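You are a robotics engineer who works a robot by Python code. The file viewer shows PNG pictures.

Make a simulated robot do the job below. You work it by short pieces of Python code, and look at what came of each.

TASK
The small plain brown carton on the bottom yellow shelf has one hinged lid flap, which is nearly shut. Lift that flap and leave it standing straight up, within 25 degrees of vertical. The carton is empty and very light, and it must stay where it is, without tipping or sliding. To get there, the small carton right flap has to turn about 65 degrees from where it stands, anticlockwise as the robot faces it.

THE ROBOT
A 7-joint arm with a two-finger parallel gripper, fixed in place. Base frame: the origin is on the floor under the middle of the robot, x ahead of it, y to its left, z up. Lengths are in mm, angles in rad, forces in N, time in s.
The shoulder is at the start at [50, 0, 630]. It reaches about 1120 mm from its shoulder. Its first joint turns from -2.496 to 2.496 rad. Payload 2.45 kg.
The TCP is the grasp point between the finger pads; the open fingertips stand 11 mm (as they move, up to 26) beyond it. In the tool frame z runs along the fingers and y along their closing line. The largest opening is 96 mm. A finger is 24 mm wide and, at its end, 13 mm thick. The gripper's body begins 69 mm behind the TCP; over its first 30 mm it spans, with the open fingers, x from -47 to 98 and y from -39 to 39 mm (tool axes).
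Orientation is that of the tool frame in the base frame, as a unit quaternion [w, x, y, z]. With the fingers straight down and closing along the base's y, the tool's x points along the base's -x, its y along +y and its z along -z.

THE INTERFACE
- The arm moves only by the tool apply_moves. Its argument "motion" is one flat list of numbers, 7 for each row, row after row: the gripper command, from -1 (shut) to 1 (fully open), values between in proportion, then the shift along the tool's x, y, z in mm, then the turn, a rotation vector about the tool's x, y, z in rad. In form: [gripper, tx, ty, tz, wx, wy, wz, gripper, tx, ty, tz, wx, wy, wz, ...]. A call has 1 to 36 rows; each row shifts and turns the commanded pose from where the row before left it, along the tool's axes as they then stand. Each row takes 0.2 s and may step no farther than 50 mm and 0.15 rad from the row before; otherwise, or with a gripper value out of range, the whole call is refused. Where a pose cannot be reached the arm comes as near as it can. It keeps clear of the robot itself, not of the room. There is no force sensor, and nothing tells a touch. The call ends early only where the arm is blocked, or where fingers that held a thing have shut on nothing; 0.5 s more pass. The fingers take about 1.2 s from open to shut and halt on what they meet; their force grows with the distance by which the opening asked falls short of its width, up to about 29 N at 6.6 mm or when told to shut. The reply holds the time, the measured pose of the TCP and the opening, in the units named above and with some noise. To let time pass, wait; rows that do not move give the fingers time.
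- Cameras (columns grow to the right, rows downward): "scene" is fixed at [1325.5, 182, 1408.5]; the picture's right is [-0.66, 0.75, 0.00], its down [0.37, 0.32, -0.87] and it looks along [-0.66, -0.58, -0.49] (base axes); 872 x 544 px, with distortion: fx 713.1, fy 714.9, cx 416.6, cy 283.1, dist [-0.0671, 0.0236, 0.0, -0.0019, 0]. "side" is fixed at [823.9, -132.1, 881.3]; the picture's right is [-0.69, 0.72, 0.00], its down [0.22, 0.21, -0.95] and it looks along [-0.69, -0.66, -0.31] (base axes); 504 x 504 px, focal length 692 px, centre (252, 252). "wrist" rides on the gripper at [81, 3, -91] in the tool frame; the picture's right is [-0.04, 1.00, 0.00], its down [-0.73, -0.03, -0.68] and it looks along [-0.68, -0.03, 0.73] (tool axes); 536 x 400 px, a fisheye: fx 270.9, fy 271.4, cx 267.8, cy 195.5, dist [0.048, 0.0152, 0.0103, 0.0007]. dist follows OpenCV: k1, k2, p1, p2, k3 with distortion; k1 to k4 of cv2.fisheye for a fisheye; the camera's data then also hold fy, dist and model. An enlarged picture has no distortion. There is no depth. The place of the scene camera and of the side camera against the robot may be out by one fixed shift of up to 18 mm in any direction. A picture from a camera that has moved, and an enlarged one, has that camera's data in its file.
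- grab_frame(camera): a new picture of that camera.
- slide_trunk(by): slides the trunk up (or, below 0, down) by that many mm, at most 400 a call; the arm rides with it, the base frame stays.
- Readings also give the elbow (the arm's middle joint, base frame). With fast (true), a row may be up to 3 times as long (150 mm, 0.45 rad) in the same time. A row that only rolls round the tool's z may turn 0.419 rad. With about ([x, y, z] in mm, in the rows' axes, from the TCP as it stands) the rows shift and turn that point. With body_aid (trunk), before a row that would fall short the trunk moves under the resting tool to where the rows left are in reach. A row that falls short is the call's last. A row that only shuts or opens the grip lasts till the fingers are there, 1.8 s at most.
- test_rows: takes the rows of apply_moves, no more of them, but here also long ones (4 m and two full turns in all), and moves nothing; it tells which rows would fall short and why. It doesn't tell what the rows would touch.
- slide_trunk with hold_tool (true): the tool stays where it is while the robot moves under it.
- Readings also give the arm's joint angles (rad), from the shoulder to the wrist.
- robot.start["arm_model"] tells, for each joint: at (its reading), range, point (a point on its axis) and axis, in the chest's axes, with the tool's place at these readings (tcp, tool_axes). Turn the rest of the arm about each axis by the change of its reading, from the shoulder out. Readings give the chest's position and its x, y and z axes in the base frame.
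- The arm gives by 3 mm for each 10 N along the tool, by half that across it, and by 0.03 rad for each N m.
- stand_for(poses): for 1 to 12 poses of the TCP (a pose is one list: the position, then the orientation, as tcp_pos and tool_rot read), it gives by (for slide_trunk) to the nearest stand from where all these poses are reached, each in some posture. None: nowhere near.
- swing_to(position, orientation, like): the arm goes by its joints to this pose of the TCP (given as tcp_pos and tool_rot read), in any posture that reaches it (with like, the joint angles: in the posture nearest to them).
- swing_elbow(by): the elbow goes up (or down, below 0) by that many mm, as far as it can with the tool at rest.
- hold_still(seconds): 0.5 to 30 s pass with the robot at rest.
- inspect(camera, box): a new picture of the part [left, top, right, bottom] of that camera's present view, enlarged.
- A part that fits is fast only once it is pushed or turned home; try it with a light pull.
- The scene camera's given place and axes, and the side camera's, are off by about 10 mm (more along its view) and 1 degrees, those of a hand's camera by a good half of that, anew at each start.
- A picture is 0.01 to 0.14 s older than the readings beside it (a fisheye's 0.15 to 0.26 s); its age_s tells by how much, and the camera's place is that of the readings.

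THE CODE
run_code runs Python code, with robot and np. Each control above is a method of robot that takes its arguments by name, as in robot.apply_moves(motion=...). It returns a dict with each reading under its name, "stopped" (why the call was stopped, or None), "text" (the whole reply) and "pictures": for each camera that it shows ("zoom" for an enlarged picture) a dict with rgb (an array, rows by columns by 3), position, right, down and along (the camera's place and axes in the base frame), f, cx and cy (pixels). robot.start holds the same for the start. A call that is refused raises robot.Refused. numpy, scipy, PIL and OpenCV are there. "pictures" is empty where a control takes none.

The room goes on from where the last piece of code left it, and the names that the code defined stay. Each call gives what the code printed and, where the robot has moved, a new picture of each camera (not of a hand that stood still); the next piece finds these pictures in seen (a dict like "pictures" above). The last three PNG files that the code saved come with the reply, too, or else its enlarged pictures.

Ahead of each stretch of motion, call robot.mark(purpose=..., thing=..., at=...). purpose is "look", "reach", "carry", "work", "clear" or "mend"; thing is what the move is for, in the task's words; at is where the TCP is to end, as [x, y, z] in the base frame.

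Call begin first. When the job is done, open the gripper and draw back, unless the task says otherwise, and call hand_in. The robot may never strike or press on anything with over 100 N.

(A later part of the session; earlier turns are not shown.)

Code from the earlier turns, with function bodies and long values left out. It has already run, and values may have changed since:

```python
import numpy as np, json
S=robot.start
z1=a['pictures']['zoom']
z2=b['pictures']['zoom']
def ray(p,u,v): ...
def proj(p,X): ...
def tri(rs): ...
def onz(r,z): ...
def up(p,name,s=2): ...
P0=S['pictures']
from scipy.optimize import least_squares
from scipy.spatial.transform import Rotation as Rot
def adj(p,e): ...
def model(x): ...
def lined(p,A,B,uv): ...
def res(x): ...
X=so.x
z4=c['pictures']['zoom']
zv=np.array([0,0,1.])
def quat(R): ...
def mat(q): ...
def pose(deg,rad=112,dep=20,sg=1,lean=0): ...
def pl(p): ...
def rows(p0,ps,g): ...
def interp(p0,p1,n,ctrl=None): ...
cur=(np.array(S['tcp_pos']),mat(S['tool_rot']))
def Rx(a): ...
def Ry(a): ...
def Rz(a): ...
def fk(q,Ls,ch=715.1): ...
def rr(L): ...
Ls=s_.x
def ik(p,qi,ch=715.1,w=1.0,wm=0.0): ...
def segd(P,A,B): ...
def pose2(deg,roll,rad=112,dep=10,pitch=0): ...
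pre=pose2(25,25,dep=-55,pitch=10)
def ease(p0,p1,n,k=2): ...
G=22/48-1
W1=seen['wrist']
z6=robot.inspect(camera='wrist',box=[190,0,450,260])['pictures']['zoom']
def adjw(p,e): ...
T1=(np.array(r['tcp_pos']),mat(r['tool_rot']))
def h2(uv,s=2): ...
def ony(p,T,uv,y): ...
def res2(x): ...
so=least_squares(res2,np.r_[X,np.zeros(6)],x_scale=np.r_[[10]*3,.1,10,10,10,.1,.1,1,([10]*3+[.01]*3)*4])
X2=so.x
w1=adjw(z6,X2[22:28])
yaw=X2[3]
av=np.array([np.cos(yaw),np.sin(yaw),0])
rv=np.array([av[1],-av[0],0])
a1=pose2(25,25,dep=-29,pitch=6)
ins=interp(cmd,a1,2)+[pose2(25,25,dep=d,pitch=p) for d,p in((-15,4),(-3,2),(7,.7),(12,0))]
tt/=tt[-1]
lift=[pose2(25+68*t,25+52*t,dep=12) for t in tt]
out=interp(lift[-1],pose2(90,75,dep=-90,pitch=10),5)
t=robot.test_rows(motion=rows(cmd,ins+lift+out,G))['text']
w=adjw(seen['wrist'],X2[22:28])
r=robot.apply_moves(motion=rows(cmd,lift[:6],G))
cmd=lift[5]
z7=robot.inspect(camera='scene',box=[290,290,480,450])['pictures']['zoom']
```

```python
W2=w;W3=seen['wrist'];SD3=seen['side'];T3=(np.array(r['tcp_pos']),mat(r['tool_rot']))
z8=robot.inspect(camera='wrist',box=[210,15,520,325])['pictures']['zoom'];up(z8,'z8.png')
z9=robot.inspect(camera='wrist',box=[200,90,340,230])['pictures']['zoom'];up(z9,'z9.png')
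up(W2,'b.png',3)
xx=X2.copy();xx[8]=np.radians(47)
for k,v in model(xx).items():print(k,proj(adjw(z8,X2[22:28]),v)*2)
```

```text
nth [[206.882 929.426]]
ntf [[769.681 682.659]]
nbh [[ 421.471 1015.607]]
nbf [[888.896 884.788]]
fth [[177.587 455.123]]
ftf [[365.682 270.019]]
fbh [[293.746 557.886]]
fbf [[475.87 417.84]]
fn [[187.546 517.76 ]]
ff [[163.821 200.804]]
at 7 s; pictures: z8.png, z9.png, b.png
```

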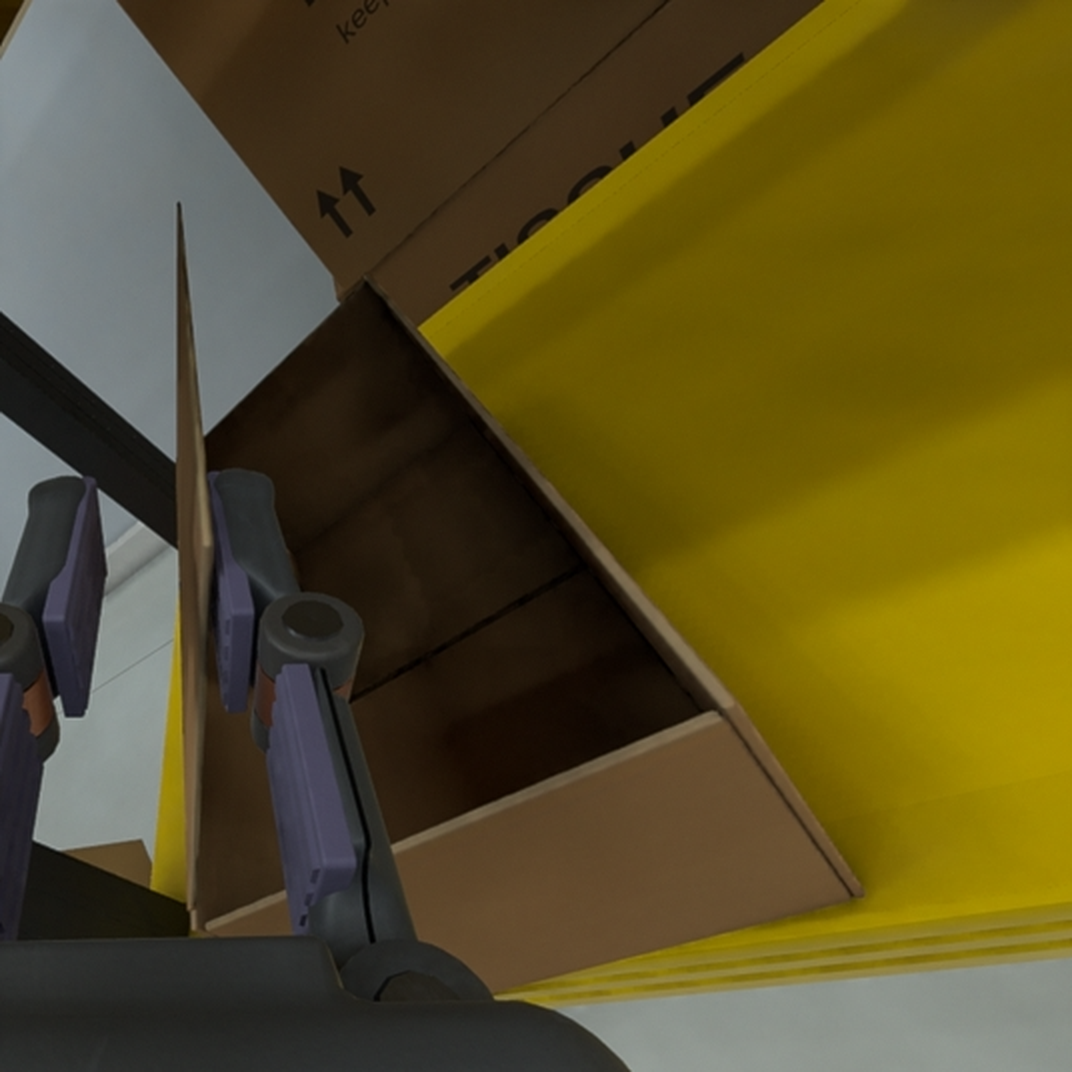

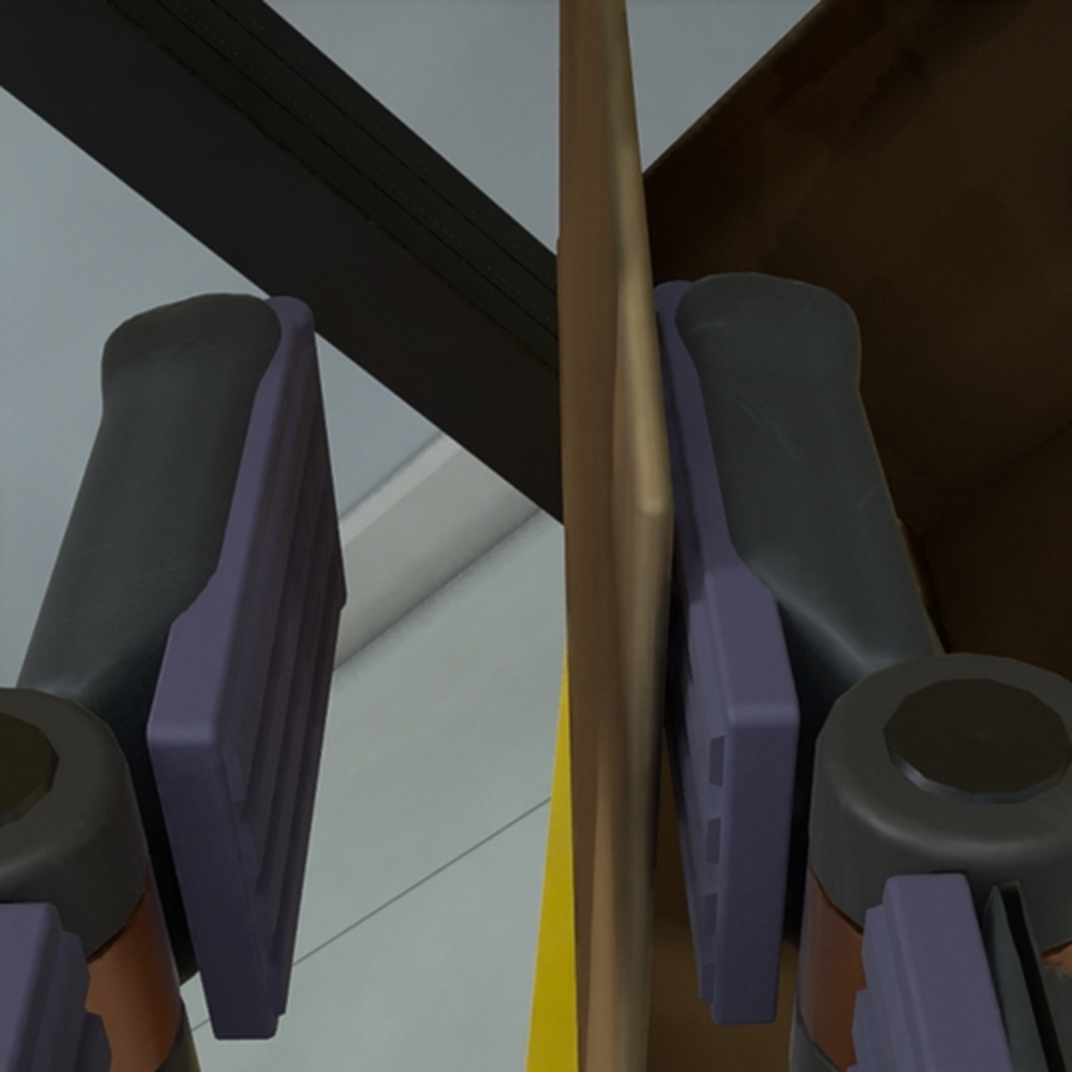

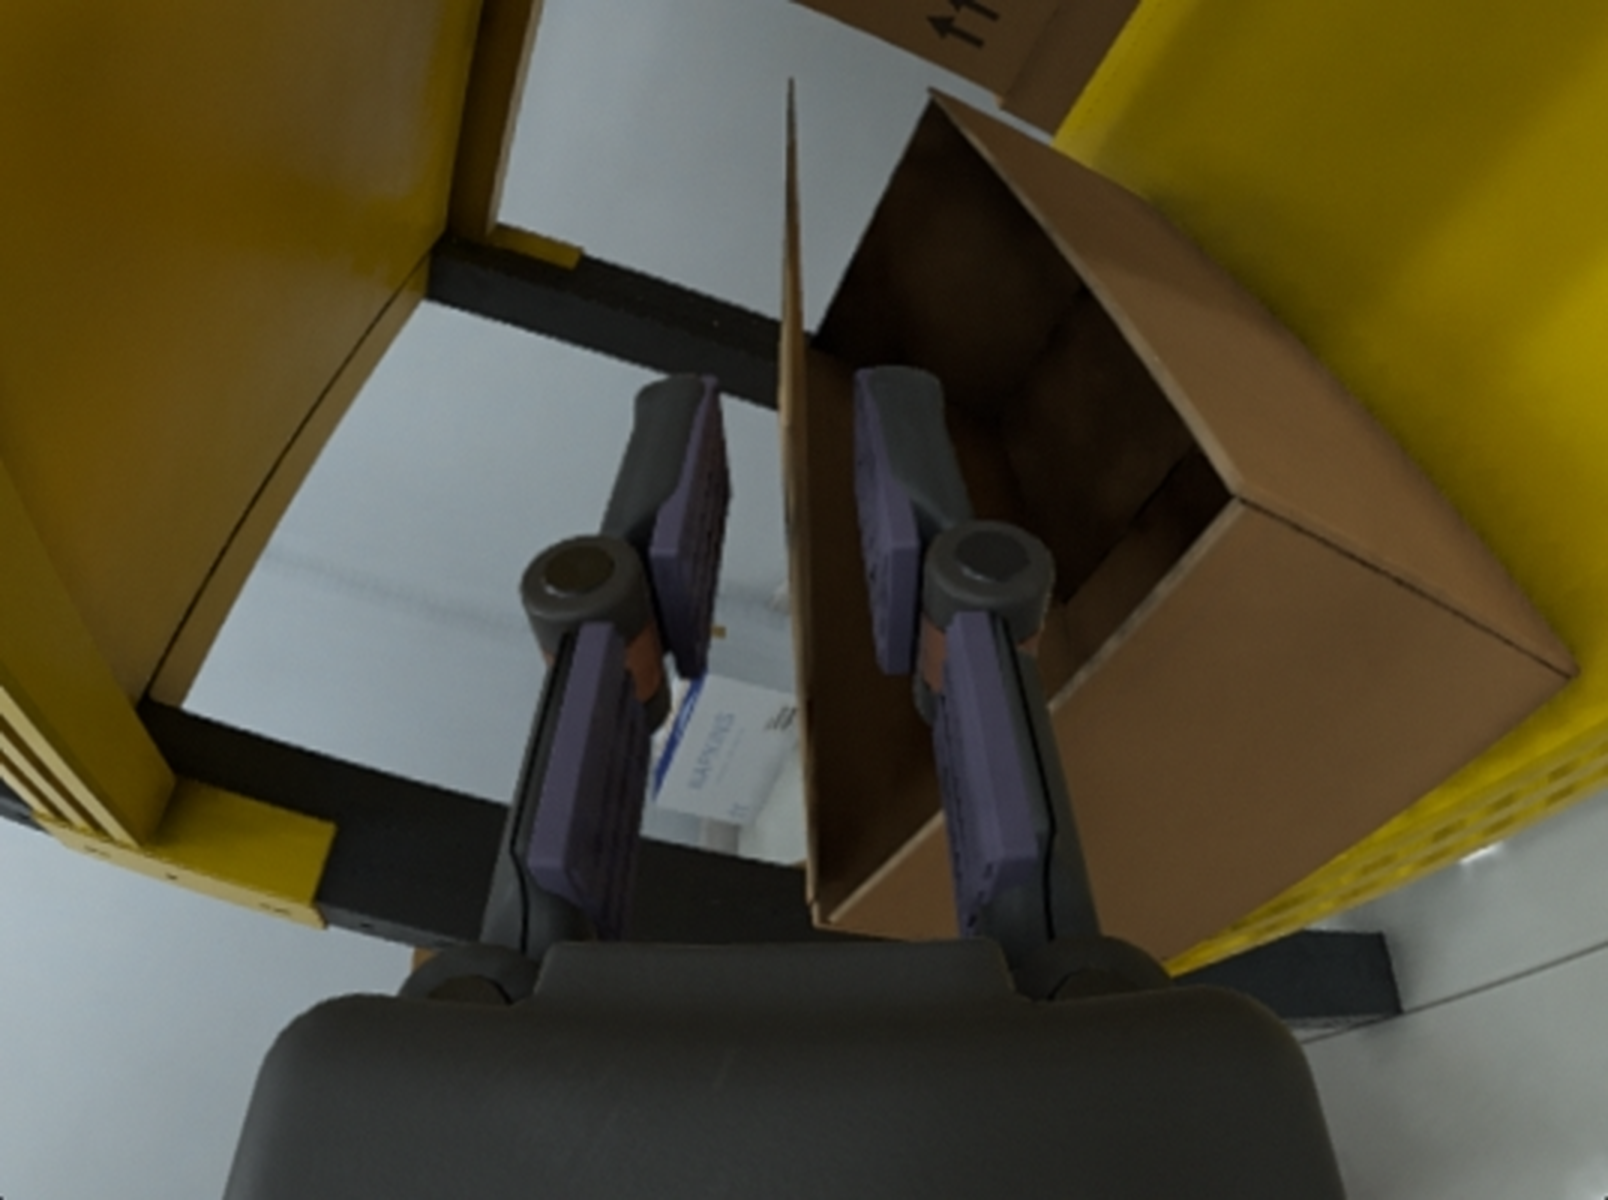

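```python
T2=(np.array([289.4,-650.9,543.2]),mat([-0.168,0.444,-0.552,0.685]))
W2r=adjw(W2,-X2[22:28])
def stB(x):
    y=x[:10].copy();y[:2]+=x[46:48];y[3]+=x[48];y[8]=x[49];return y
def res3(x):
    m=model(x);mb=model(stB(x));es,ed,ew=x[10:16],x[16:22],x[22:28]
    r=list(res2(x[:34]))
    w2=adj(adjw(W2r,ew),x[34:40]);w3=adj(adjw(z8,ew),x[40:46]);w4=adjw(z9,ew);s=adj(z7,es);d=adj(SD3,ed)
    for k,uv in dict(ntf=(1240,488),nbf=(1578,671),ftf=(930,87),nth=(815,924),fn=(787,425),ff=(791,77)).items(): r+=list((proj(w2,m[k])[0]-h2(uv,3))/1.)
    for k,uv in dict(ntf=(737,704),nbf=(864,892),ftf=(365,275),nth=(191,934),fn=(206,545),ff=(179,202)).items(): r+=list((proj(w3,mb[k])[0]-h2(uv))/1.5)
    r+=list((proj(adj(w4,x[40:46]),mb['fth'])[0]-h2((557,240)))/3)
    for k,uv in dict(fbh=(249,460),fth=(241,308),ftf=(228,178)).items(): r+=list((proj(s,mb[k])[0]-uv)/2)
    for A,B,uv in [('nth','fth',(632,270)),('nbh','fbh',(627,422))]: r.append(lined(s,mb[A],mb[B],uv)/2)
    for A,B,uv in [('fn','ff',(0,303)),('fn','ff',(191,294)),('nth','fth',(0,425)),('nth','fth',(194,411.5))]: r.append(lined(d,mb[A],mb[B],uv)/1.5)
    hw,zr,zt=x[50:53]
    for (px,pz),a_,b_ in [((hw,zr),(217,735),(727,715)),((-hw,zr),(277,1036),(716,1022)),((hw,zt),(312,300),(655,286))]:
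        for y,uv in ((-10.85,a_),(10.85,b_)): r+=list((proj(w4,T3[0]+T3[1]@np.array([px,y,pz]))[0]-h2(uv))/np.array([3,6]))
    r+=[(hw-12)/1,(zt-25)/1.5]
    for i in (34,40): r+=list(x[i:i+3]/.7)+list(x[i+3:i+6]/.003)
    return np.array(r)
so=least_squares(res3,np.r_[X2,np.zeros(12),3,3,-.02,.8,12,-20,25],x_scale='jac')
X3=so.x;print(X3,so.cost);print(np.round(so.fun,1))
print(np.sqrt(np.diag(np.linalg.inv(so.jac.T@so.jac))))
for k,v in model(stB(X3)).items():print(k,v,T3[1].T@(v-T3[0]),v-model(X3)[k])
print(np.degrees(X3[48:50]),25+52*tt[5])
```

```text
[ 351.478 -561.516  492.557   -0.652  142.531  294.406  117.869  135.929
    0.433    5.856   15.728   -0.689  -14.959    0.011    0.002    0.016
    8.773   11.27    -4.91     0.003    0.002   -0.001    1.034    6.764
   13.209   -0.009    0.003    0.008    0.594    1.134    0.151    0.003
   -0.001    0.003   -1.107   -0.208    0.173   -0.001    0.002    0.
   -0.183    0.072    0.449    0.001   -0.001    0.       2.852    3.614
   -0.016    0.764   10.68   -16.786   24.516] 76.42474006338017
[ 0.4 -0.3 -0.5  0.4 -1.1 -0.3  1.3  0.2  1.   0.5 -0.3 -0.5  0.4 -1.1
 -0.7 -0.7  0.   0.   0.4  0.6  0.4  0.3 -1.   1.3  0.4  0.1 -0.3  0.4
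 -0.5 -0.5  0.5  0.4 -0.   0.1 -0.1  1.2  0.3 -0.4 -0.3 -0.4 -0.   0.2
 -0.5 -0.6  0.3 -1.2 -0.5  0.2  0.6 -0.5  5.1 -0.3  4.4 -0.3  1.3 -0.1
 -1.2  0.7  0.1  1.1  0.7  0.9 -0.4  0.2  0.1 -0.1  0.3  1.7  3.3 -1.2
  0.3  1.   0.6  1.1  0.2  1.  -0.5  0.9  0.3 -0.8  0.8  0.7 -0.2 -0.1
  0.7  0.7 -0.6  0.  -0.3 -0.2 -0.4  0.   0.3  1.4 -0.1 -0.6  0.1 -0.3
  0.3 -0.6 -1.1 -0.1 -0.4  0.1  0.4 -0.5 -0.5  0.4 -0.4 -0.2  1.1 -0.9
  0.  -0.   0.4  0.4  1.5  0.5 -4.1  0.7  1.3  0.6 -3.8  0.6 -2.9 -0.5
 -0.8 -0.6 -1.3 -0.3 -1.6 -0.3  0.2 -0.5  0.8  0.  -0.3  0.1  0.6  0.2
 -0.4  0. ]
[1.483 0.839 0.732 0.003 0.803 2.461 0.888 0.803 0.003 0.71  8.539 8.322
 8.289 0.005 0.005 0.005 7.141 6.456 7.792 0.008 0.008 0.009 0.24  0.938
 1.24  0.003 0.002 0.003 0.914 0.881 0.965 0.002 0.002 0.003 0.543 0.457
 0.479 0.002 0.002 0.002 0.62  0.634 0.574 0.002 0.002 0.003 0.859 0.724
 0.003 0.005 0.392 1.203 1.162]
nth [ 354.329 -557.902  492.557] [-123.384    4.676   -6.103] [2.852 3.614 0.   ]
ntf [ 266.056 -669.808  492.557] [-23.708 106.548  -7.462] [1.079 4.989 0.   ]
nbh [ 354.329 -557.902  374.689] [-207.631   87.111   -5.788] [2.852 3.614 0.   ]
nbf [ 266.056 -669.808  374.689] [-107.955  188.983   -7.147] [1.079 4.989 0.   ]
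fth [ 585.477 -740.236  492.557] [-120.858    6.132  288.289] [ 0.01  -0.048  0.   ]
ftf [ 497.204 -852.142  492.557] [-21.181 108.004 286.929] [-1.763  1.328  0.   ]
fbh [ 585.477 -740.236  374.689] [-205.104   88.567  288.604] [ 0.01  -0.048  0.   ]
fbf [ 497.204 -852.142  374.689] [-105.428  190.439  287.245] [-1.763  1.328  0.   ]
fn [ 298.118 -638.617  586.56 ] [12.518  9.138 -1.435] [16.852 24.496 36.911]
ff [ 520.071 -813.698  586.56 ] [ 14.944  10.537 281.246] [14.123 20.98  36.911]
[-0.902 43.753] 45.56716417910448
at 7 s; pictures: none, as the robot has not moved
```

```python
T0=cur
def res4(x,tips=1.):
    m=model(x);mb=model(stB(x));es,ed,ew=x[10:16],x[16:22],x[22:28]
    r=res2(x[:34]);r[50:54]=0;r[66:69]*=[4/5,4/5,4/9];r=list(r)
    w2=adj(adjw(W2r,ew),x[34:40]);w3=adj(adjw(z8,ew),x[40:46]);w4=adjw(z9,ew);s=adj(z7,es);d=adj(SD3,ed)
    for k,uv in dict(ntf=(1240,488),nbf=(1578,671),ftf=(930,87),nth=(815,924),fn=(787,425),ff=(791,77)).items(): r+=list((proj(w2,m[k])[0]-h2(uv,3))/1.)
    for k,uv in dict(ntf=(737,704),nbf=(864,892),ftf=(365,275),nth=(191,934),fn=(206,545),ff=(179,202)).items(): r+=list((proj(w3,mb[k])[0]-h2(uv))/1.5)
    r+=list((proj(adj(w4,x[40:46]),mb['fth'])[0]-h2((557,240)))/3)
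    for k,uv in dict(fbh=(249,460),fth=(241,308),ftf=(228,178)).items(): r+=list((proj(s,mb[k])[0]-uv)/2)
    for A,B,uv in [('nth','fth',(632,270)),('nbh','fbh',(627,422))]: r.append(lined(s,mb[A],mb[B],uv)/2)
    for A,B,uv in [('fn','ff',(0,303)),('fn','ff',(191,294)),('nth','fth',(0,425)),('nth','fth',(194,411.5))]: r.append(lined(d,mb[A],mb[B],uv)/1.5)
    hw,zr,zt,g1,g2,g0,z0=x[50:57]
    for (px,pz,g),a_,b_ in [((hw,zr,g1),(217,735),(727,715)),((-hw,zr,g1),(277,1036),(716,1022)),((hw,zt,g2),(312,300),(655,286))]:
        for y,uv in ((-g,a_),(g,b_)): r+=list((proj(w4,T3[0]+T3[1]@np.array([px,y,pz]))[0]-h2(uv))/np.array([3,6]))
    w0=adjw(z4,ew)
    for p,uv in [((hw,-g0,z0),(205,108)),((-hw,-g0,z0),(262,258)),((hw,g0,z0),(1003,76)),((-hw,g0,z0),(961,232))]:
        r+=list((proj(w0,T0[0]+T0[1]@np.array(p))[0]-h2(uv))/2)
    r+=[tips*(hw-11.5)/1,tips*(zt-25)/1.5,tips*(g0-48.4)/.6,tips*(z0-10.7)/1]
    w0=adj(w0,x[28:34]);w1=adjw(W1,ew);wz=adj(adjw(z2,ew),x[28:34])
    for obs in [[(w0,h2((793,507))),(w1,h2((321,714),3)),(w2,h2((335,824),3))],[(w0,h2((888,505))),(w1,h2((319,816),3)),(w2,h2((327,927),3))],
                [(wz,(436,146)),(w1,h2((1270,754),3)),(w2,h2((1383,933),3))],[(wz,(467,116)),(w1,h2((1293,820),3)),(w2,h2((1401,1012),3))]]:
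        Pt,_=tri([ray(c,*uv) for c,uv in obs])
        for c,uv in obs:r+=list((proj(c,Pt)[0]-uv)/1.2)
    for i in (34,40): r+=list(x[i:i+3]/.7)+list(x[i+3:i+6]/.003)
    return np.array(r)
for tips in (0.01,1):
    so=least_squares(res4,np.r_[X3,12,11,48.3,11],x_scale='jac',args=(tips,))
    X4=so.x;sg_=np.sqrt(np.diag(np.linalg.pinv(so.jac.T@so.jac)))
    print(so.cost,X4[:10],X4[22:28],sg_[22:28],X4[46:]);print(np.round(so.fun[112:],1))
    for k in('nth','fth','fn','ff'):
        v=model(stB(X4))[k];print(k,v,T3[1].T@(v-T3[0]),v-model(X4)[k])
    print(np.degrees(X4[48:50]))
```

```text
100.15181688271153 [ 338.47  -565.744  497.833   -0.654  143.986  297.765  118.4    136.566
    0.432    6.947] [ 1.171  3.188 -2.968 -0.009  0.007  0.008] [0.318 1.053 2.402 0.002 0.002 0.002] [  3.73    4.704  -0.019   0.772  12.956 -12.31   35.538  13.995  12.462
  51.948  11.518]
[-0.2 -1.2  1.   0.3 -2.2 -0.2 -2.  -0.1 -2.1  0.1 -2.2  0.1 -2.9 -0.1
 -2.9 -0.1  5.5  0.2  5.2 -0.5  5.5  0.2  4.9 -0.4  0.   0.1  0.1  0.
 -0.5  0.4  0.3  0.1 -0.2  0.5 -0.1  0.2  0.4 -0.2 -0.4  0.3 -0.   0.3
  0.  -0.   0.1  0.1  0.1  0.   0.1 -0.  -0.   0.  -1.  -1.   1.3 -0.5
 -0.3  0.3 -0.3 -0.2 -0.8  0.1 -0.2 -0.6]
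nth [ 342.2   -561.04   497.833] [-112.703    8.078  -13.791] [3.73  4.704 0.   ]
fth [ 575.061 -746.62   497.833] [-109.107   10.615  283.941] [0.217 0.208 0.   ]
fn [ 286.634 -641.91   593.075] [23.896 11.478 -8.523] [18.056 26.491 38.013]
ff [ 508.629 -818.83   593.075] [ 27.324  13.896 275.318] [14.707 22.205 38.013]
[-1.098 44.219]
112.02587606284342 [ 342.749 -564.387  495.767   -0.653  143.609  296.399  118.516  136.372
    0.433    6.654] [ 0.991  4.35   2.365 -0.009  0.008  0.008] [0.289 0.608 1.326 0.002 0.002 0.002] [  3.445   4.273  -0.018   0.771  12.374 -13.643  28.992  13.226  11.605
  48.979   8.856]
[-0.2 -0.8  0.7  0.3 -2.4 -0.4 -2.1 -0.3 -2.1  0.3 -2.4  0.2 -3.1  1.3
 -3.1  1.3  6.  -0.4  5.7 -0.6  5.6 -0.3  4.9 -0.5  0.9  2.7  1.  -1.8
 -0.5  0.4  0.3 -0.  -0.2  0.5 -0.1  0.2  0.4 -0.2 -0.4  0.4 -0.1  0.2
  0.1  0.1  0.   0.   0.  -0.1  0.1  0.  -0.1 -0.1 -1.4 -0.8  0.8 -0.5
 -0.2  0.4 -0.3 -0.1 -0.4  0.1 -0.4 -0.3]
nth [ 346.193 -560.115  495.767] [-116.395    7.25   -11.193] [3.445 4.273 0.   ]
fth [ 578.185 -744.592  495.767] [-113.04     9.545  285.178] [ 0.082 -0.036  0.   ]
fn [ 290.507 -640.835  590.766] [19.998 10.787 -6.11 ] [17.71  25.877 37.745]
ff [ 512.083 -817.029  590.766] [ 23.203  12.979 276.954] [14.498 21.761 37.745]
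[-1.057 44.156]
at 7 s; pictures: none, as the robot has not moved
```

```python
for p,T in ((P0['wrist'],T0),(z2,T0),(z4,T0),(W1,T1),(z6,T1),(W2r,T2),(W3,T3),(z8,T3),(z9,T3)):
    print(T[1].T@(p['position']-T[0]),T[1].T@p['right'],T[1].T@p['along'],p['f'],p['cx'],p['cy'])
for i in range(4):
    g=robot.grab_frame(camera='wrist');print(g.get('tcp_pos'),g.get('tool_rot'),g['pictures']['wrist']['position'],g['pictures']['wrist']['along'])
for q,T,ch in (([1.021, 0.202, 0.262, 0.197, -0.424, 0.557, -1.382],T0,715.1),([1.721, 0.387, -0.04, 0.483, -1.005, -0.468, -1.958],T1,714.7),([1.59, 0.435, -0.016, 0.435, -0.909, -0.504, -1.925],T2,714.6),(r['joint angles'],T3,714.6)):
    P,R,_,_=fk(np.array(q),Ls,ch);print(T[1].T@(P-T[0]),Rot.from_matrix(T[1].T@R).as_rotvec())
```

```text
[ 80.3   0.  -91.2] [-0.039  0.999 -0.   ] [-0.678 -0.026  0.734] 270.9 267.8 195.5
[ 80.3   0.  -91.2] [-0.039  0.999 -0.   ] [-0.678 -0.026  0.734] 718.9 386.5 379.2
[ 80.3   0.  -91.2] [-0.039  0.999 -0.   ] [-0.678 -0.026  0.734] 475.9 309.9 141.0
[ 83.768   1.659 -91.01 ] [-0.04   0.999 -0.001] [-0.677 -0.027  0.735] 270.9 267.8 195.5
[ 83.768   1.659 -91.01 ] [-0.04   0.999 -0.001] [-0.677 -0.027  0.735] 425.4 146.7 417.2
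[ 82.695   3.651 -89.038] [-0.042  0.999 -0.   ] [-0.68  -0.028  0.732] 270.9 267.8 195.5
[ 82.725   3.953 -88.74 ] [-0.039  0.999 -0.001] [-0.68  -0.026  0.733] 270.9 267.8 195.5
[ 82.725   3.953 -88.74 ] [-0.039  0.999 -0.001] [-0.68  -0.026  0.733] 315.9 81.4 321.8
[ 82.725   3.953 -88.74 ] [-0.039  0.999 -0.001] [-0.68  -0.026  0.733] 973.4 258.9 406.2
None None [ 201.4 -621.2  640.6] [ 0.881 -0.057 -0.47 ]
None None [ 201.4 -621.2  640.6] [ 0.881 -0.057 -0.47 ]
None None [ 201.4 -621.2  640.6] [ 0.881 -0.057 -0.47 ]
None None [ 201.4 -621.2  640.6] [ 0.881 -0.057 -0.47 ]
[-0.357  0.27  -0.823] [-0.002 -0.002  0.001]
[ 2.653 -2.478  0.933] [ 0.005  0.005 -0.004]
[0.182 2.234 0.466] [-0.001 -0.001  0.001]
[-0.199  0.199 -0.172] [ 0.     0.001 -0.002]
at 7 s; pictures: none, as the robot has not moved
```

```python
cn=np.array([81.3,2.8,-90.8]);Cn=Rot.from_matrix([T[1].T@np.stack([p['right'],p['down'],p['along']],1) for p,T in ((z2,T0),(z6,T1),(W2r,T2),(z8,T3))]).mean().as_matrix()
def best(p,T,q,ch,c):
    P,R,_,_=fk(np.array(q),Ls,ch);Rc=np.stack([p['right'],p['down'],p['along']],1)@Cn.T;Pc=p['position']-Rc@cn
    print([c[1].T@(v-c[0]) for v in (P,Pc,T[0])])
    return np.mean([P,Pc,T[0],c[0]],0),Rot.from_matrix([R,Rc,T[1],c[1]]).mean().as_matrix()
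def setc(p,T):
    q=dict(p);q['position']=T[0]+T[1]@cn;q['right'],q['down'],q['along']=(T[1]@Cn).T;return q
T0=best(z2,T0,S['joint angles'],715.1,(np.array([130.4,-571.2,810.8]),cur[1]))
T1=best(z6,T1,[1.721, 0.387, -0.04, 0.483, -1.005, -0.468, -1.958],714.7,pre)
T2=best(W2r,T2,[1.59, 0.435, -0.016, 0.435, -0.909, -0.504, -1.925],714.6,ins[-1])
T3=best(z8,T3,r['joint angles'],714.6,cmd)
z2=setc(z2,T0);z4=setc(z4,T0);z6=setc(z6,T1);W1=setc(W1,T1);W2r=setc(W2r,T2);z8=setc(z8,T3);z9=setc(z9,T3)
for tips in (0.01,1):
    so=least_squares(res4,X4,x_scale='jac',args=(tips,))
    X4=so.x;sg_=np.sqrt(np.diag(np.linalg.pinv(so.jac.T@so.jac)))
    print(so.cost,X4[:10],X4[22:28],sg_[22:28],X4[46:]);print(np.round(so.fun,1))
    for k in('nth','fth','fn','ff'):
        v=model(stB(X4))[k];print(k,v,T3[1].T@(v-T3[0]),v-model(X4)[k])
    print(np.degrees(X4[48:50]))
```

```text
[array([-0.157,  1.47 , -0.623]), array([-0.734, -1.503, -0.143]), array([0.2, 1.2, 0.2])]
[array([ 2.786, -2.166,  2.294]), array([ 2.819, -0.836,  1.331]), array([0.145, 0.324, 1.359])]
[array([-1.252,  1.68 , -0.059]), array([-0.213,  0.129,  1.086]), array([-1.434, -0.555, -0.516])]
[array([0.097, 0.644, 0.275]), array([1.621, 1.708, 2.417]), array([0.296, 0.446, 0.448])]
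18.803126865080944 [ 344.826 -562.465  494.568   -0.65   143.294  296.793  117.671  136.261
    0.432    6.285] [ 1.827  4.4    5.281 -0.011  0.003  0.006] [0.287 1.053 2.48  0.002 0.002 0.002] [  3.12    4.44   -0.018   0.768  11.997 -17.175  25.347  12.614  11.176
  48.304   9.272]
[ 0.3 -0.3 -1.   0.2 -0.8 -0.6  1.1 -0.3  0.4  0.5 -0.2 -0.3  0.7 -0.8
 -0.5 -0.6  0.5  0.1  0.   0.2  0.  -0.2 -0.3  1.1  0.7  0.3 -0.4  0.5
 -0.3 -0.6  0.5  0.1 -0.2  0.1 -0.4  0.8 -0.2 -0.5 -0.2 -0.7  0.2  0.
 -0.6  0.1  0.1 -0.4 -0.3  0.4  0.4 -0.1  0.   0.   0.   0.   0.8 -0.2
 -1.6  0.5  0.2  1.1  0.2  0.8 -0.5 -0.1  0.   0.   0.4  0.9  0.6 -1.4
  0.4  0.8  0.1 -0.2  0.2 -0.4  0.  -0.1 -0.  -1.   0.4  0.7 -0.  -0.1
  0.4  0.6 -0.5 -0.1  0.2  0.1 -0.1  0.1 -0.2  1.1  0.2 -0.5  0.6 -0.6
  0.4 -0.3 -0.9  0.3  0.1 -0.2  0.7 -0.2 -0.4  0.6 -0.3 -0.3  1.  -0.7
 -0.1 -0.5  0.7  0.3  0.1 -0.5  0.4 -0.4  0.3  0.5 -0.   0.5 -0.7 -0.
 -0.7 -0.  -0.   0.4  0.4 -0.5  0.1  0.4  0.3 -0.3  0.   0.  -0.  -0.
 -0.4  0.3  0.2 -0.1 -0.2  0.5  0.   0.1  0.4 -0.3 -0.4  0.3 -0.2  0.2
  0.1  0.  -0.1  0.1 -0.1 -0.   0.1  0.1 -0.2 -0.  -0.8 -0.1  0.9 -0.
  0.   0.7 -0.1 -0.2 -0.2  0.2 -0.1 -0.4]
nth [ 347.945 -558.025  494.568] [-119.37     5.813  -11.39 ] [3.12 4.44 0.  ]
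fth [ 581.073 -741.704  494.568] [-116.845    7.59   285.387] [-0.064  0.326  0.   ]
fn [ 292.227 -638.899  589.232] [16.883  9.76  -6.289] [17.252 25.879 37.572]
ff [ 515.481 -814.799  589.232] [ 19.301  11.462 277.92 ] [14.203 21.939 37.572]
[-1.004 44.006]
19.45591031509437 [ 344.888 -562.827  494.663   -0.65   143.212  296.491  117.576  136.203
    0.432    6.238] [ 1.854  3.973  5.484 -0.011  0.003  0.006] [0.276 0.606 1.336 0.002 0.002 0.002] [  3.185   4.432  -0.018   0.768  12.02  -16.587  25.658  12.642  11.177
  48.436  10.031]
[ 0.3 -0.2 -1.   0.2 -0.8 -0.6  1.1 -0.3  0.3  0.6 -0.2 -0.3  0.8 -0.8
 -0.5 -0.5  0.5  0.2  0.   0.3  0.1 -0.2 -0.3  1.1  0.7  0.3 -0.4  0.5
 -0.3 -0.6  0.5  0.1 -0.2  0.  -0.3  0.8 -0.1 -0.6 -0.2 -0.7  0.2 -0.
 -0.5  0.2  0.1 -0.4 -0.3  0.4  0.4 -0.1  0.   0.   0.   0.   0.8 -0.2
 -1.6  0.5  0.2  1.1  0.2  0.8 -0.5 -0.1  0.   0.   0.4  0.8  0.6 -1.4
  0.4  0.8  0.2 -0.3  0.3 -0.5 -0.1 -0.1 -0.  -1.   0.4  0.7 -0.  -0.1
  0.4  0.6 -0.5 -0.1  0.2  0.1 -0.1  0.1 -0.2  1.1  0.2 -0.5  0.6 -0.7
  0.4 -0.3 -0.9  0.3  0.1 -0.2  0.7 -0.2 -0.4  0.6 -0.3 -0.3  1.  -0.7
 -0.1 -0.6  0.7  0.3  0.1 -0.5  0.4 -0.4  0.3  0.5 -0.1  0.5 -0.7  0.2
 -0.7  0.2 -0.   0.3  0.5 -0.6  0.1  0.3  0.3 -0.5  0.5  0.4  0.1 -0.7
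 -0.5  0.3  0.2 -0.  -0.1  0.5 -0.   0.2  0.4 -0.3 -0.3  0.3 -0.1  0.1
  0.1  0.  -0.1  0.  -0.1 -0.1  0.1  0.  -0.2 -0.1 -0.9 -0.   0.9 -0.
  0.   0.7 -0.2 -0.2 -0.2  0.2 -0.  -0.4]
nth [ 348.073 -558.396  494.663] [-119.152    5.9    -11.063] [3.185 4.432 0.   ]
fth [ 581.002 -741.838  494.663] [-116.672    7.63   285.413] [0.007 0.323 0.   ]
fn [ 292.372 -639.205  589.306] [17.043  9.818 -5.987] [17.326 25.888 37.6  ]
ff [ 515.5   -814.928  589.306] [ 19.418  11.475 278.014] [14.282 21.952 37.6  ]
[-1.004 44.017]
at 7 s; pictures: none, as the robot has not moved
```

```python
XA=X4[:10].copy();XB=stB(X4)
def frame(y):
    a=np.array([np.cos(y[3]),np.sin(y[3]),0]);r_=np.array([a[1],-a[0],0]);return y[:3]+1.2*r_,a,r_
Hb,ab,rb=frame(XB);d=model(XB)['fn']-Hb;th0=np.degrees(np.arctan2(d[2],d@rb))
d=cmd[0]-Hb;DEP=d@ab;RAD=d@(rb*np.cos(np.radians(th0))+zv*np.sin(np.radians(th0)));print(th0,DEP,RAD)
def gp(deg,s,dep=None):
    Hh,a,r_=frame(XB*(1-s)+XA*s);t=np.radians(deg);f=r_*np.cos(t)+zv*np.sin(t)
    return Hh+(DEP if dep is None else dep)*a+RAD*f,np.stack([f,np.cross(a,f),a],1)
g0=gp(th0,0);print(cmd[1].T@(g0[0]-cmd[0]),Rot.from_matrix(cmd[1].T@g0[1]).as_rotvec())
cl=interp(cmd,g0,3)+[g0]
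tt2=np.cumsum(np.r_[.5,.8,[1]*9,.7,.4]);tt2/=tt2[-1]
ok=True
for top in (91,100):
    turn=[gp(th0+(top-th0)*t,min(1,t*1.6)) for t in tt2]
    e=gp(90,1,dep=-90);e=(e[0],Rot.from_rotvec(-rv*np.radians(12)).as_matrix()@gp(80,1)[1])
    t=robot.test_rows(motion=rows(cmd,cl+turn+interp(turn[-1],e,5),-1))['text'];print(top,t)
    if top==91: ok=t.startswith('every')
if ok:
    robot.mark(purpose='reach',thing='small carton right flap',at=[float(v) for v in g0[0]])
    mo=rows(cmd,cl,[G,17/48-1,13/48-1,-1]);mo[-6:]=[0.]*6
    r=robot.apply_moves(motion=mo);print(r['text']);cmd=g0;print(cmd[0],quat(cmd[1]))
    z10=robot.inspect(camera='scene',box=[290,290,480,450])['pictures']['zoom'];up(z10,'z10.png',1)
```

```text
44.370012584530016 11.227468868872519 117.52402934051472
[-0.213 10.146 -0.098] [-0.01   0.01   0.021]
91 every row is in reach
100 every row is in reach
t: 8.8
tcp_pos: [304.7, -632.0, 576.7]
tool_rot: [-0.046, 0.523, -0.473, 0.707]
finger_gap: 2.0
joint angles: [1.569, 0.396, -0.049, 0.478, -0.808, -0.524, -2.288]
elbow: [72.5, -433.8, 799.3]
joints allow a turn about the tool's z of: [5.236, -1.047]
trunk travel left (down, up): [-290.0, 350.0]
chest position: [-0.4, -0.2, 714.7]
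chest axes: [[1.0, 0.0, 0.0001], [0.0, 1.0, 0.0001], [-0.0001, -0.0001, 1.0]]
[ 304.173 -632.285  576.846] [-0.045679408658666334, 0.526092773089334, -0.4724684054020698, 0.7056297836858891]
at 9 s; pictures: scene, wrist, side, z10.png
```

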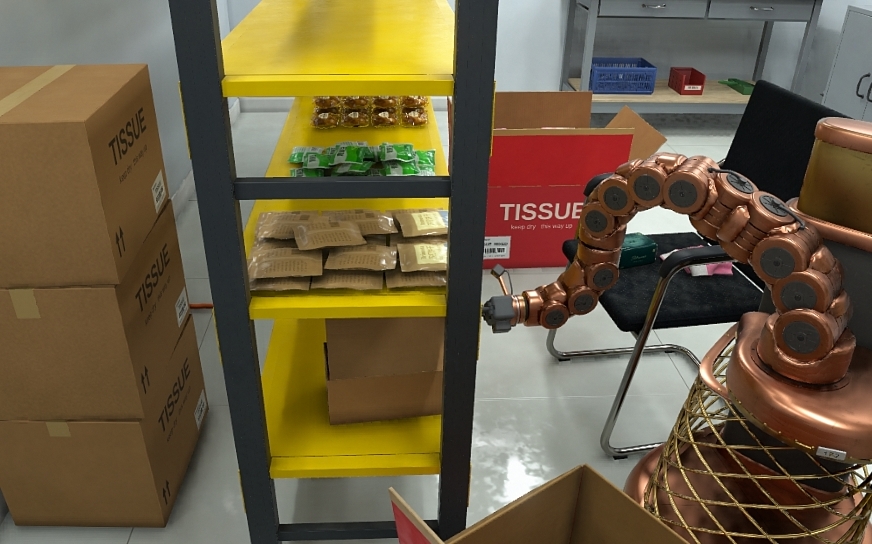

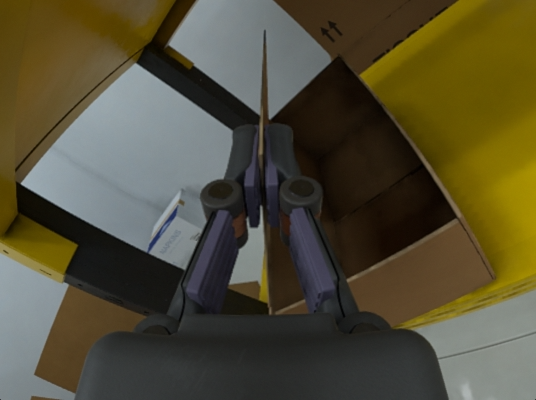

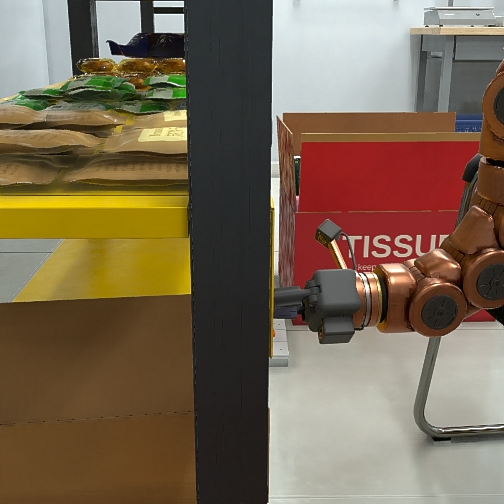

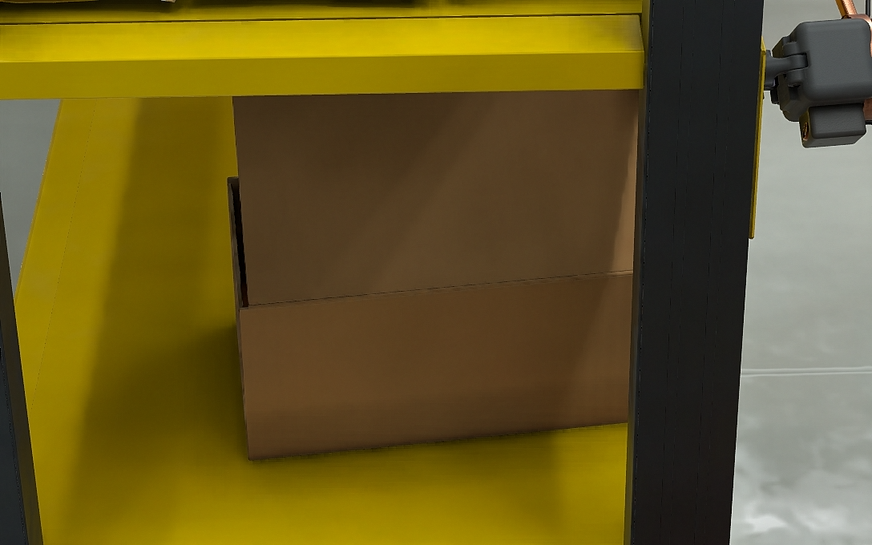

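```python
turn=[gp(th0+(91-th0)*t,min(1,t*1.6)) for t in tt2]
robot.mark(purpose='work',thing='small carton right flap',at=[float(v) for v in turn[-1][0]])
r=robot.apply_moves(motion=rows(cmd,turn[:4],-1));print(r['text']);cmd=turn[3];print(th0+(91-th0)*tt2[3],tt2[3]*1.6,cmd[0],quat(cmd[1]))
z10=robot.inspect(camera='scene',box=[290,290,480,450])['pictures']['zoom'];up(z10,'z10.png',1)
```

```text
t: 10.0
tcp_pos: [317.5, -617.6, 595.3]
tool_rot: [0.036, 0.579, -0.406, 0.707]
finger_gap: 2.0
joint angles: [1.562, 0.372, -0.091, 0.501, -0.735, -0.538, -2.512]
elbow: [92.4, -421.8, 822.2]
joints allow a turn about the tool's z of: [5.585, -0.873]
trunk travel left (down, up): [-290.0, 350.0]
chest position: [-0.4, -0.2, 714.6]
chest axes: [[1.0, 0.0, 0.0], [0.0, 1.0, 0.0001], [0.0, -0.0001, 1.0]]
57.86816683637659 0.46315789473684205 [ 316.466 -617.691  594.185] [0.034698577744995, 0.5796203115055162, -0.4050188816465825, 0.7062549176483478]
at 10 s; pictures: scene, wrist, side, z10.png
```

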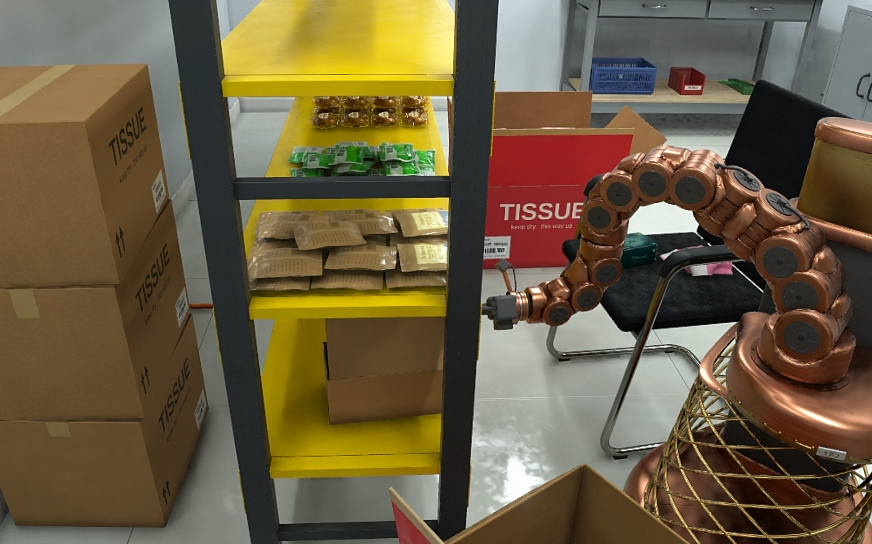

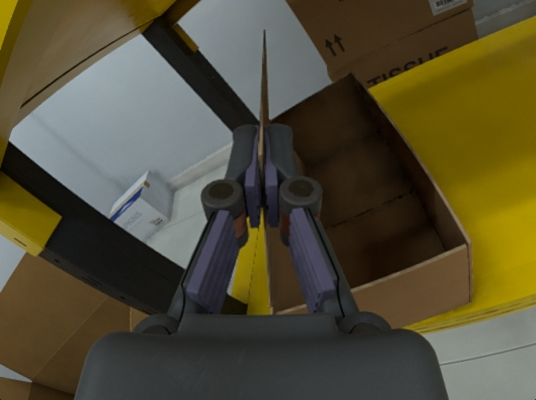

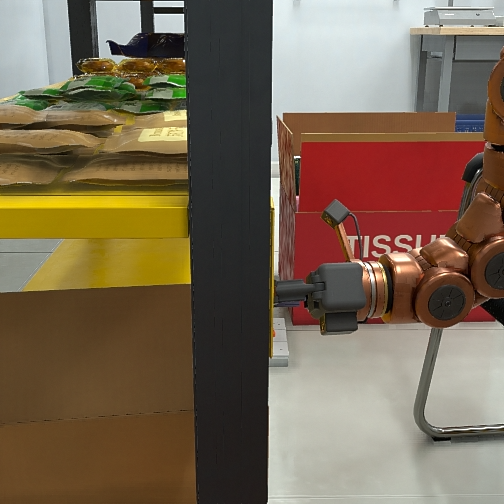

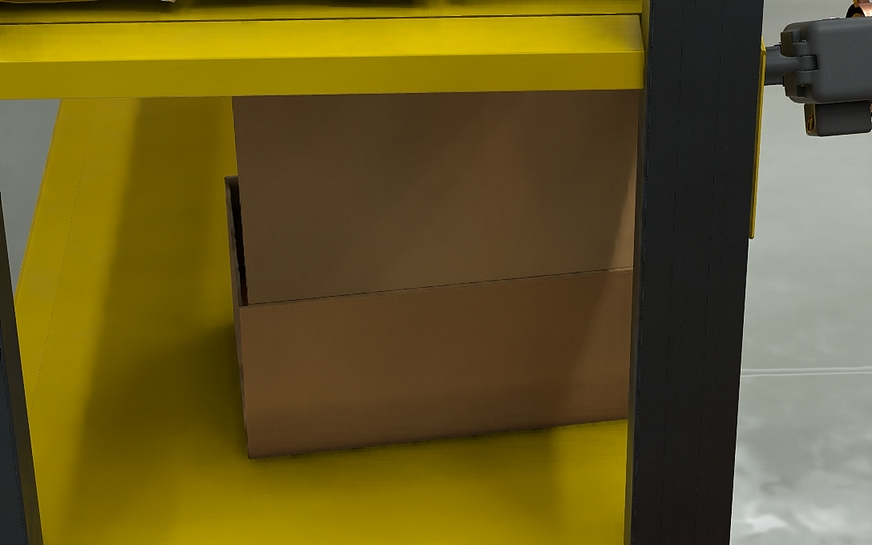

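```python
rest=[(p[0]+np.array([0,0,-0.4])+0.4*rv*-1,p[1]) for p in turn[4:]]
robot.mark(purpose='work',thing='small carton right flap',at=[float(v) for v in rest[-1][0]])
r=robot.apply_moves(motion=rows(cmd,rest,-1));print(r['text']);cmd=rest[-1];print(cmd[0],quat(cmd[1]))
z10=robot.inspect(camera='scene',box=[290,290,480,450])['pictures']['zoom'];up(z10,'z10.png',1)
```

```text
t: 12.5
tcp_pos: [355.3, -568.5, 611.3]
tool_rot: [0.234, 0.671, -0.22, 0.668]
finger_gap: 2.0
joint angles: [1.492, 0.333, -0.274, 0.559, -0.363, -0.609, -2.953]
elbow: [179.3, -372.6, 841.5]
joints allow a turn about the tool's z of: [6.283, -0.349]
trunk travel left (down, up): [-290.0, 350.0]
chest position: [-1.1, -0.1, 717.3]
chest axes: [[1.0, 0.0002, 0.0002], [-0.0002, 1.0, -0.0001], [-0.0002, 0.0001, 1.0]]
[ 354.587 -568.623  611.769] [0.2314849658442544, 0.6720809405310074, -0.2197890110423092, 0.6681427321973085]
at 12 s; pictures: scene, wrist, side, z10.png
```

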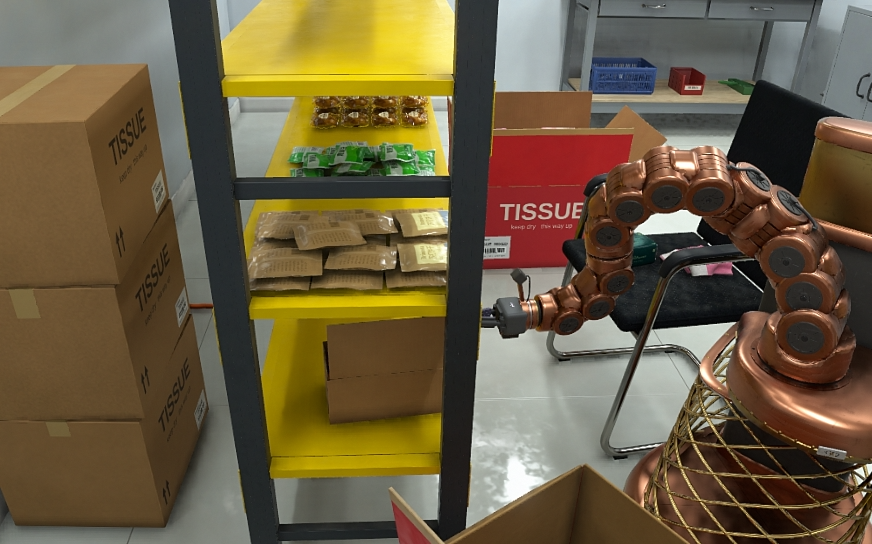

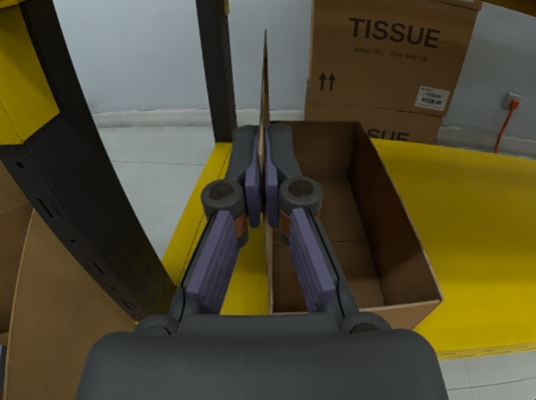

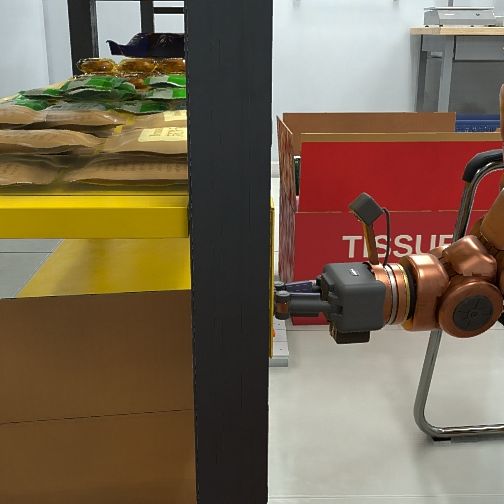

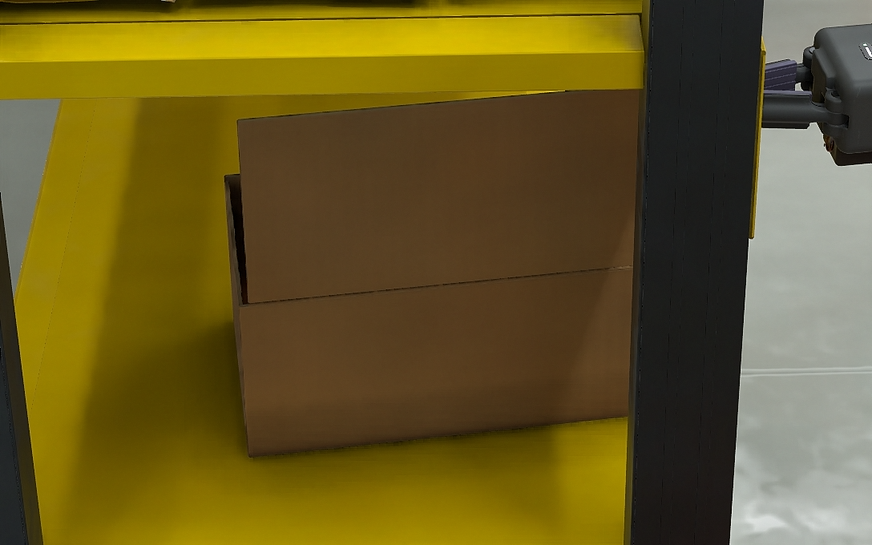

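```python
endp=cmd[0]-95*cmd[1][:,2]+np.array([0,0,10.])
robot.mark(purpose='clear',thing='small carton right flap',at=[float(v) for v in endp])
GO=40/48-1
r=robot.apply_moves(motion=[GO,0,0,0,0,0,0]);print(r['text'])
z10=robot.inspect(camera='scene',box=[290,290,480,450])['pictures']['zoom'];up(z10,'z10.png',1)
m1=(cmd[0]-45*cmd[1][:,2],cmd[1])
e=(endp,Rot.from_rotvec(-rv*np.radians(10)).as_matrix()@cmd[1])
outp=[(cmd[0]-d*cmd[1][:,2],cmd[1]) for d in (10,26,45)]+interp(m1,e,3)
print(robot.test_rows(motion=rows(cmd,outp,GO))['text'])
```

```text
t: 13.4
tcp_pos: [355.2, -569.9, 610.2]
tool_rot: [0.233, 0.672, -0.219, 0.668]
finger_gap: 40.0
joint angles: [1.492, 0.335, -0.274, 0.557, -0.361, -0.607, -2.953]
elbow: [176.6, -371.8, 837.4]
joints allow a turn about the tool's z of: [6.283, -0.349]
trunk travel left (down, up): [-290.0, 350.0]
chest position: [-1.0, -0.2, 717.3]
chest axes: [[1.0, 0.0, 0.0], [0.0, 1.0, 0.0001], [0.0, -0.0001, 1.0]]
every row is in reach
at 13 s; pictures: scene, wrist, side, z10.png
```

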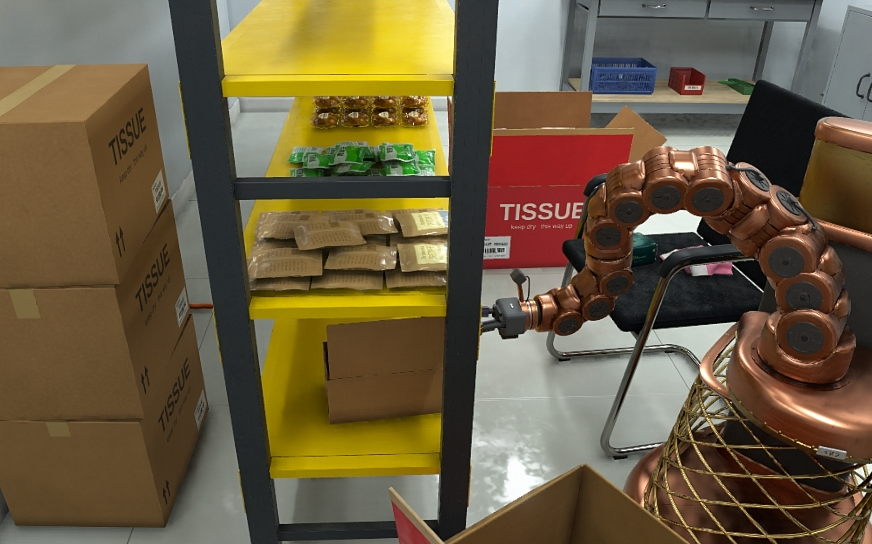

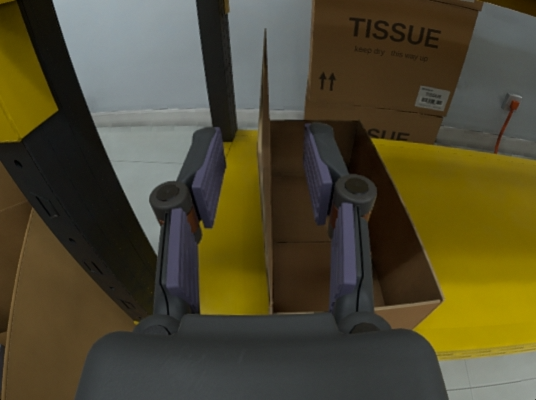

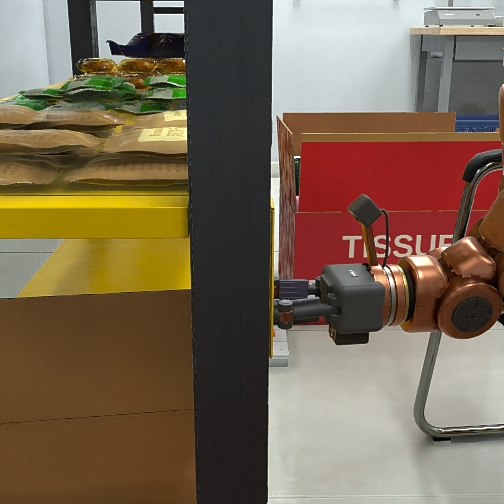

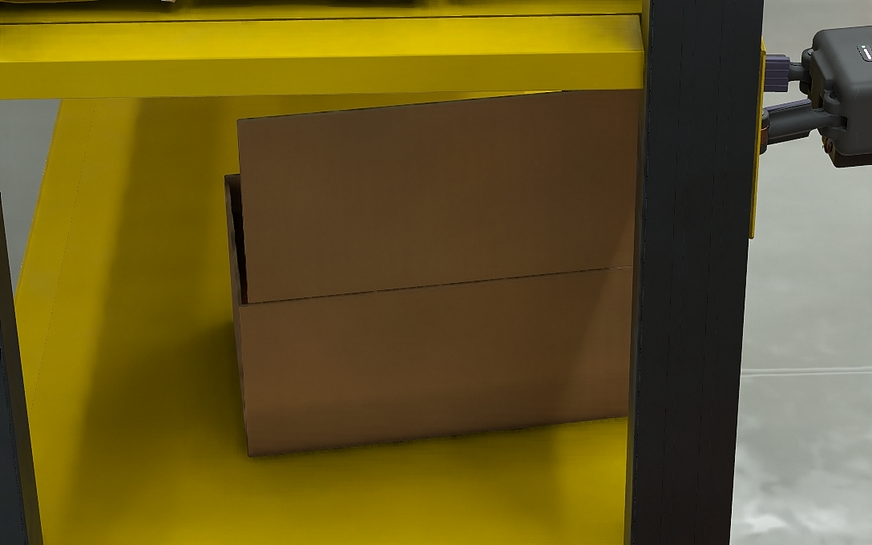

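```python
robot.mark(purpose='clear',thing='small carton right flap',at=[float(v) for v in endp])
r=robot.apply_moves(motion=rows(cmd,outp,[GO,GO,0.1,0.45,0.8,1]));print(r['text']);cmd=outp[-1]
z10=robot.inspect(camera='scene',box=[290,290,480,450])['pictures']['zoom'];up(z10,'z10.png',1)
z11=robot.inspect(camera='wrist',box=[170,10,470,310])['pictures']['zoom'];up(z11,'z11.png')
for a_ in (85,90,95):
    y=XA.copy();y[8]=np.radians(a_);m=model(y)
    print(a_,{k:(proj(adjw(z11,X4[22:28]),m[k])[0]*2).round() for k in('fn','ff','nth','ntf')},proj(adj(z10,X4[10:16]),m['ff']))
```

```text
t: 15.2
tcp_pos: [278.8, -511.0, 620.8]
tool_rot: [0.212, 0.728, -0.239, 0.607]
finger_gap: 95.5
joint angles: [1.569, 0.262, -0.281, 0.639, -0.546, -0.611, -2.967]
elbow: [133.4, -345.6, 891.2]
joints allow a turn about the tool's z of: [6.283, 0.0]
trunk travel left (down, up): [-290.0, 350.0]
chest position: [-1.0, -0.2, 717.3]
chest axes: [[1.0, 0.0, 0.0], [0.0, 1.0, 0.0001], [0.0, -0.0001, 1.0]]
85 {'fn': array([348., 311.]), 'ff': array([325.,   3.]), 'nth': array([313., 692.]), 'ntf': array([703., 683.])} [[236.523 108.021]]
90 {'fn': array([295., 311.]), 'ff': array([299.,   3.]), 'nth': array([313., 692.]), 'ntf': array([703., 683.])} [[238.016 118.152]]
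95 {'fn': array([242., 315.]), 'ff': array([273.,   5.]), 'nth': array([313., 692.]), 'ntf': array([703., 683.])} [[239.63  129.954]]
at 15 s; pictures: scene, wrist, side, z10.png, z11.png
```

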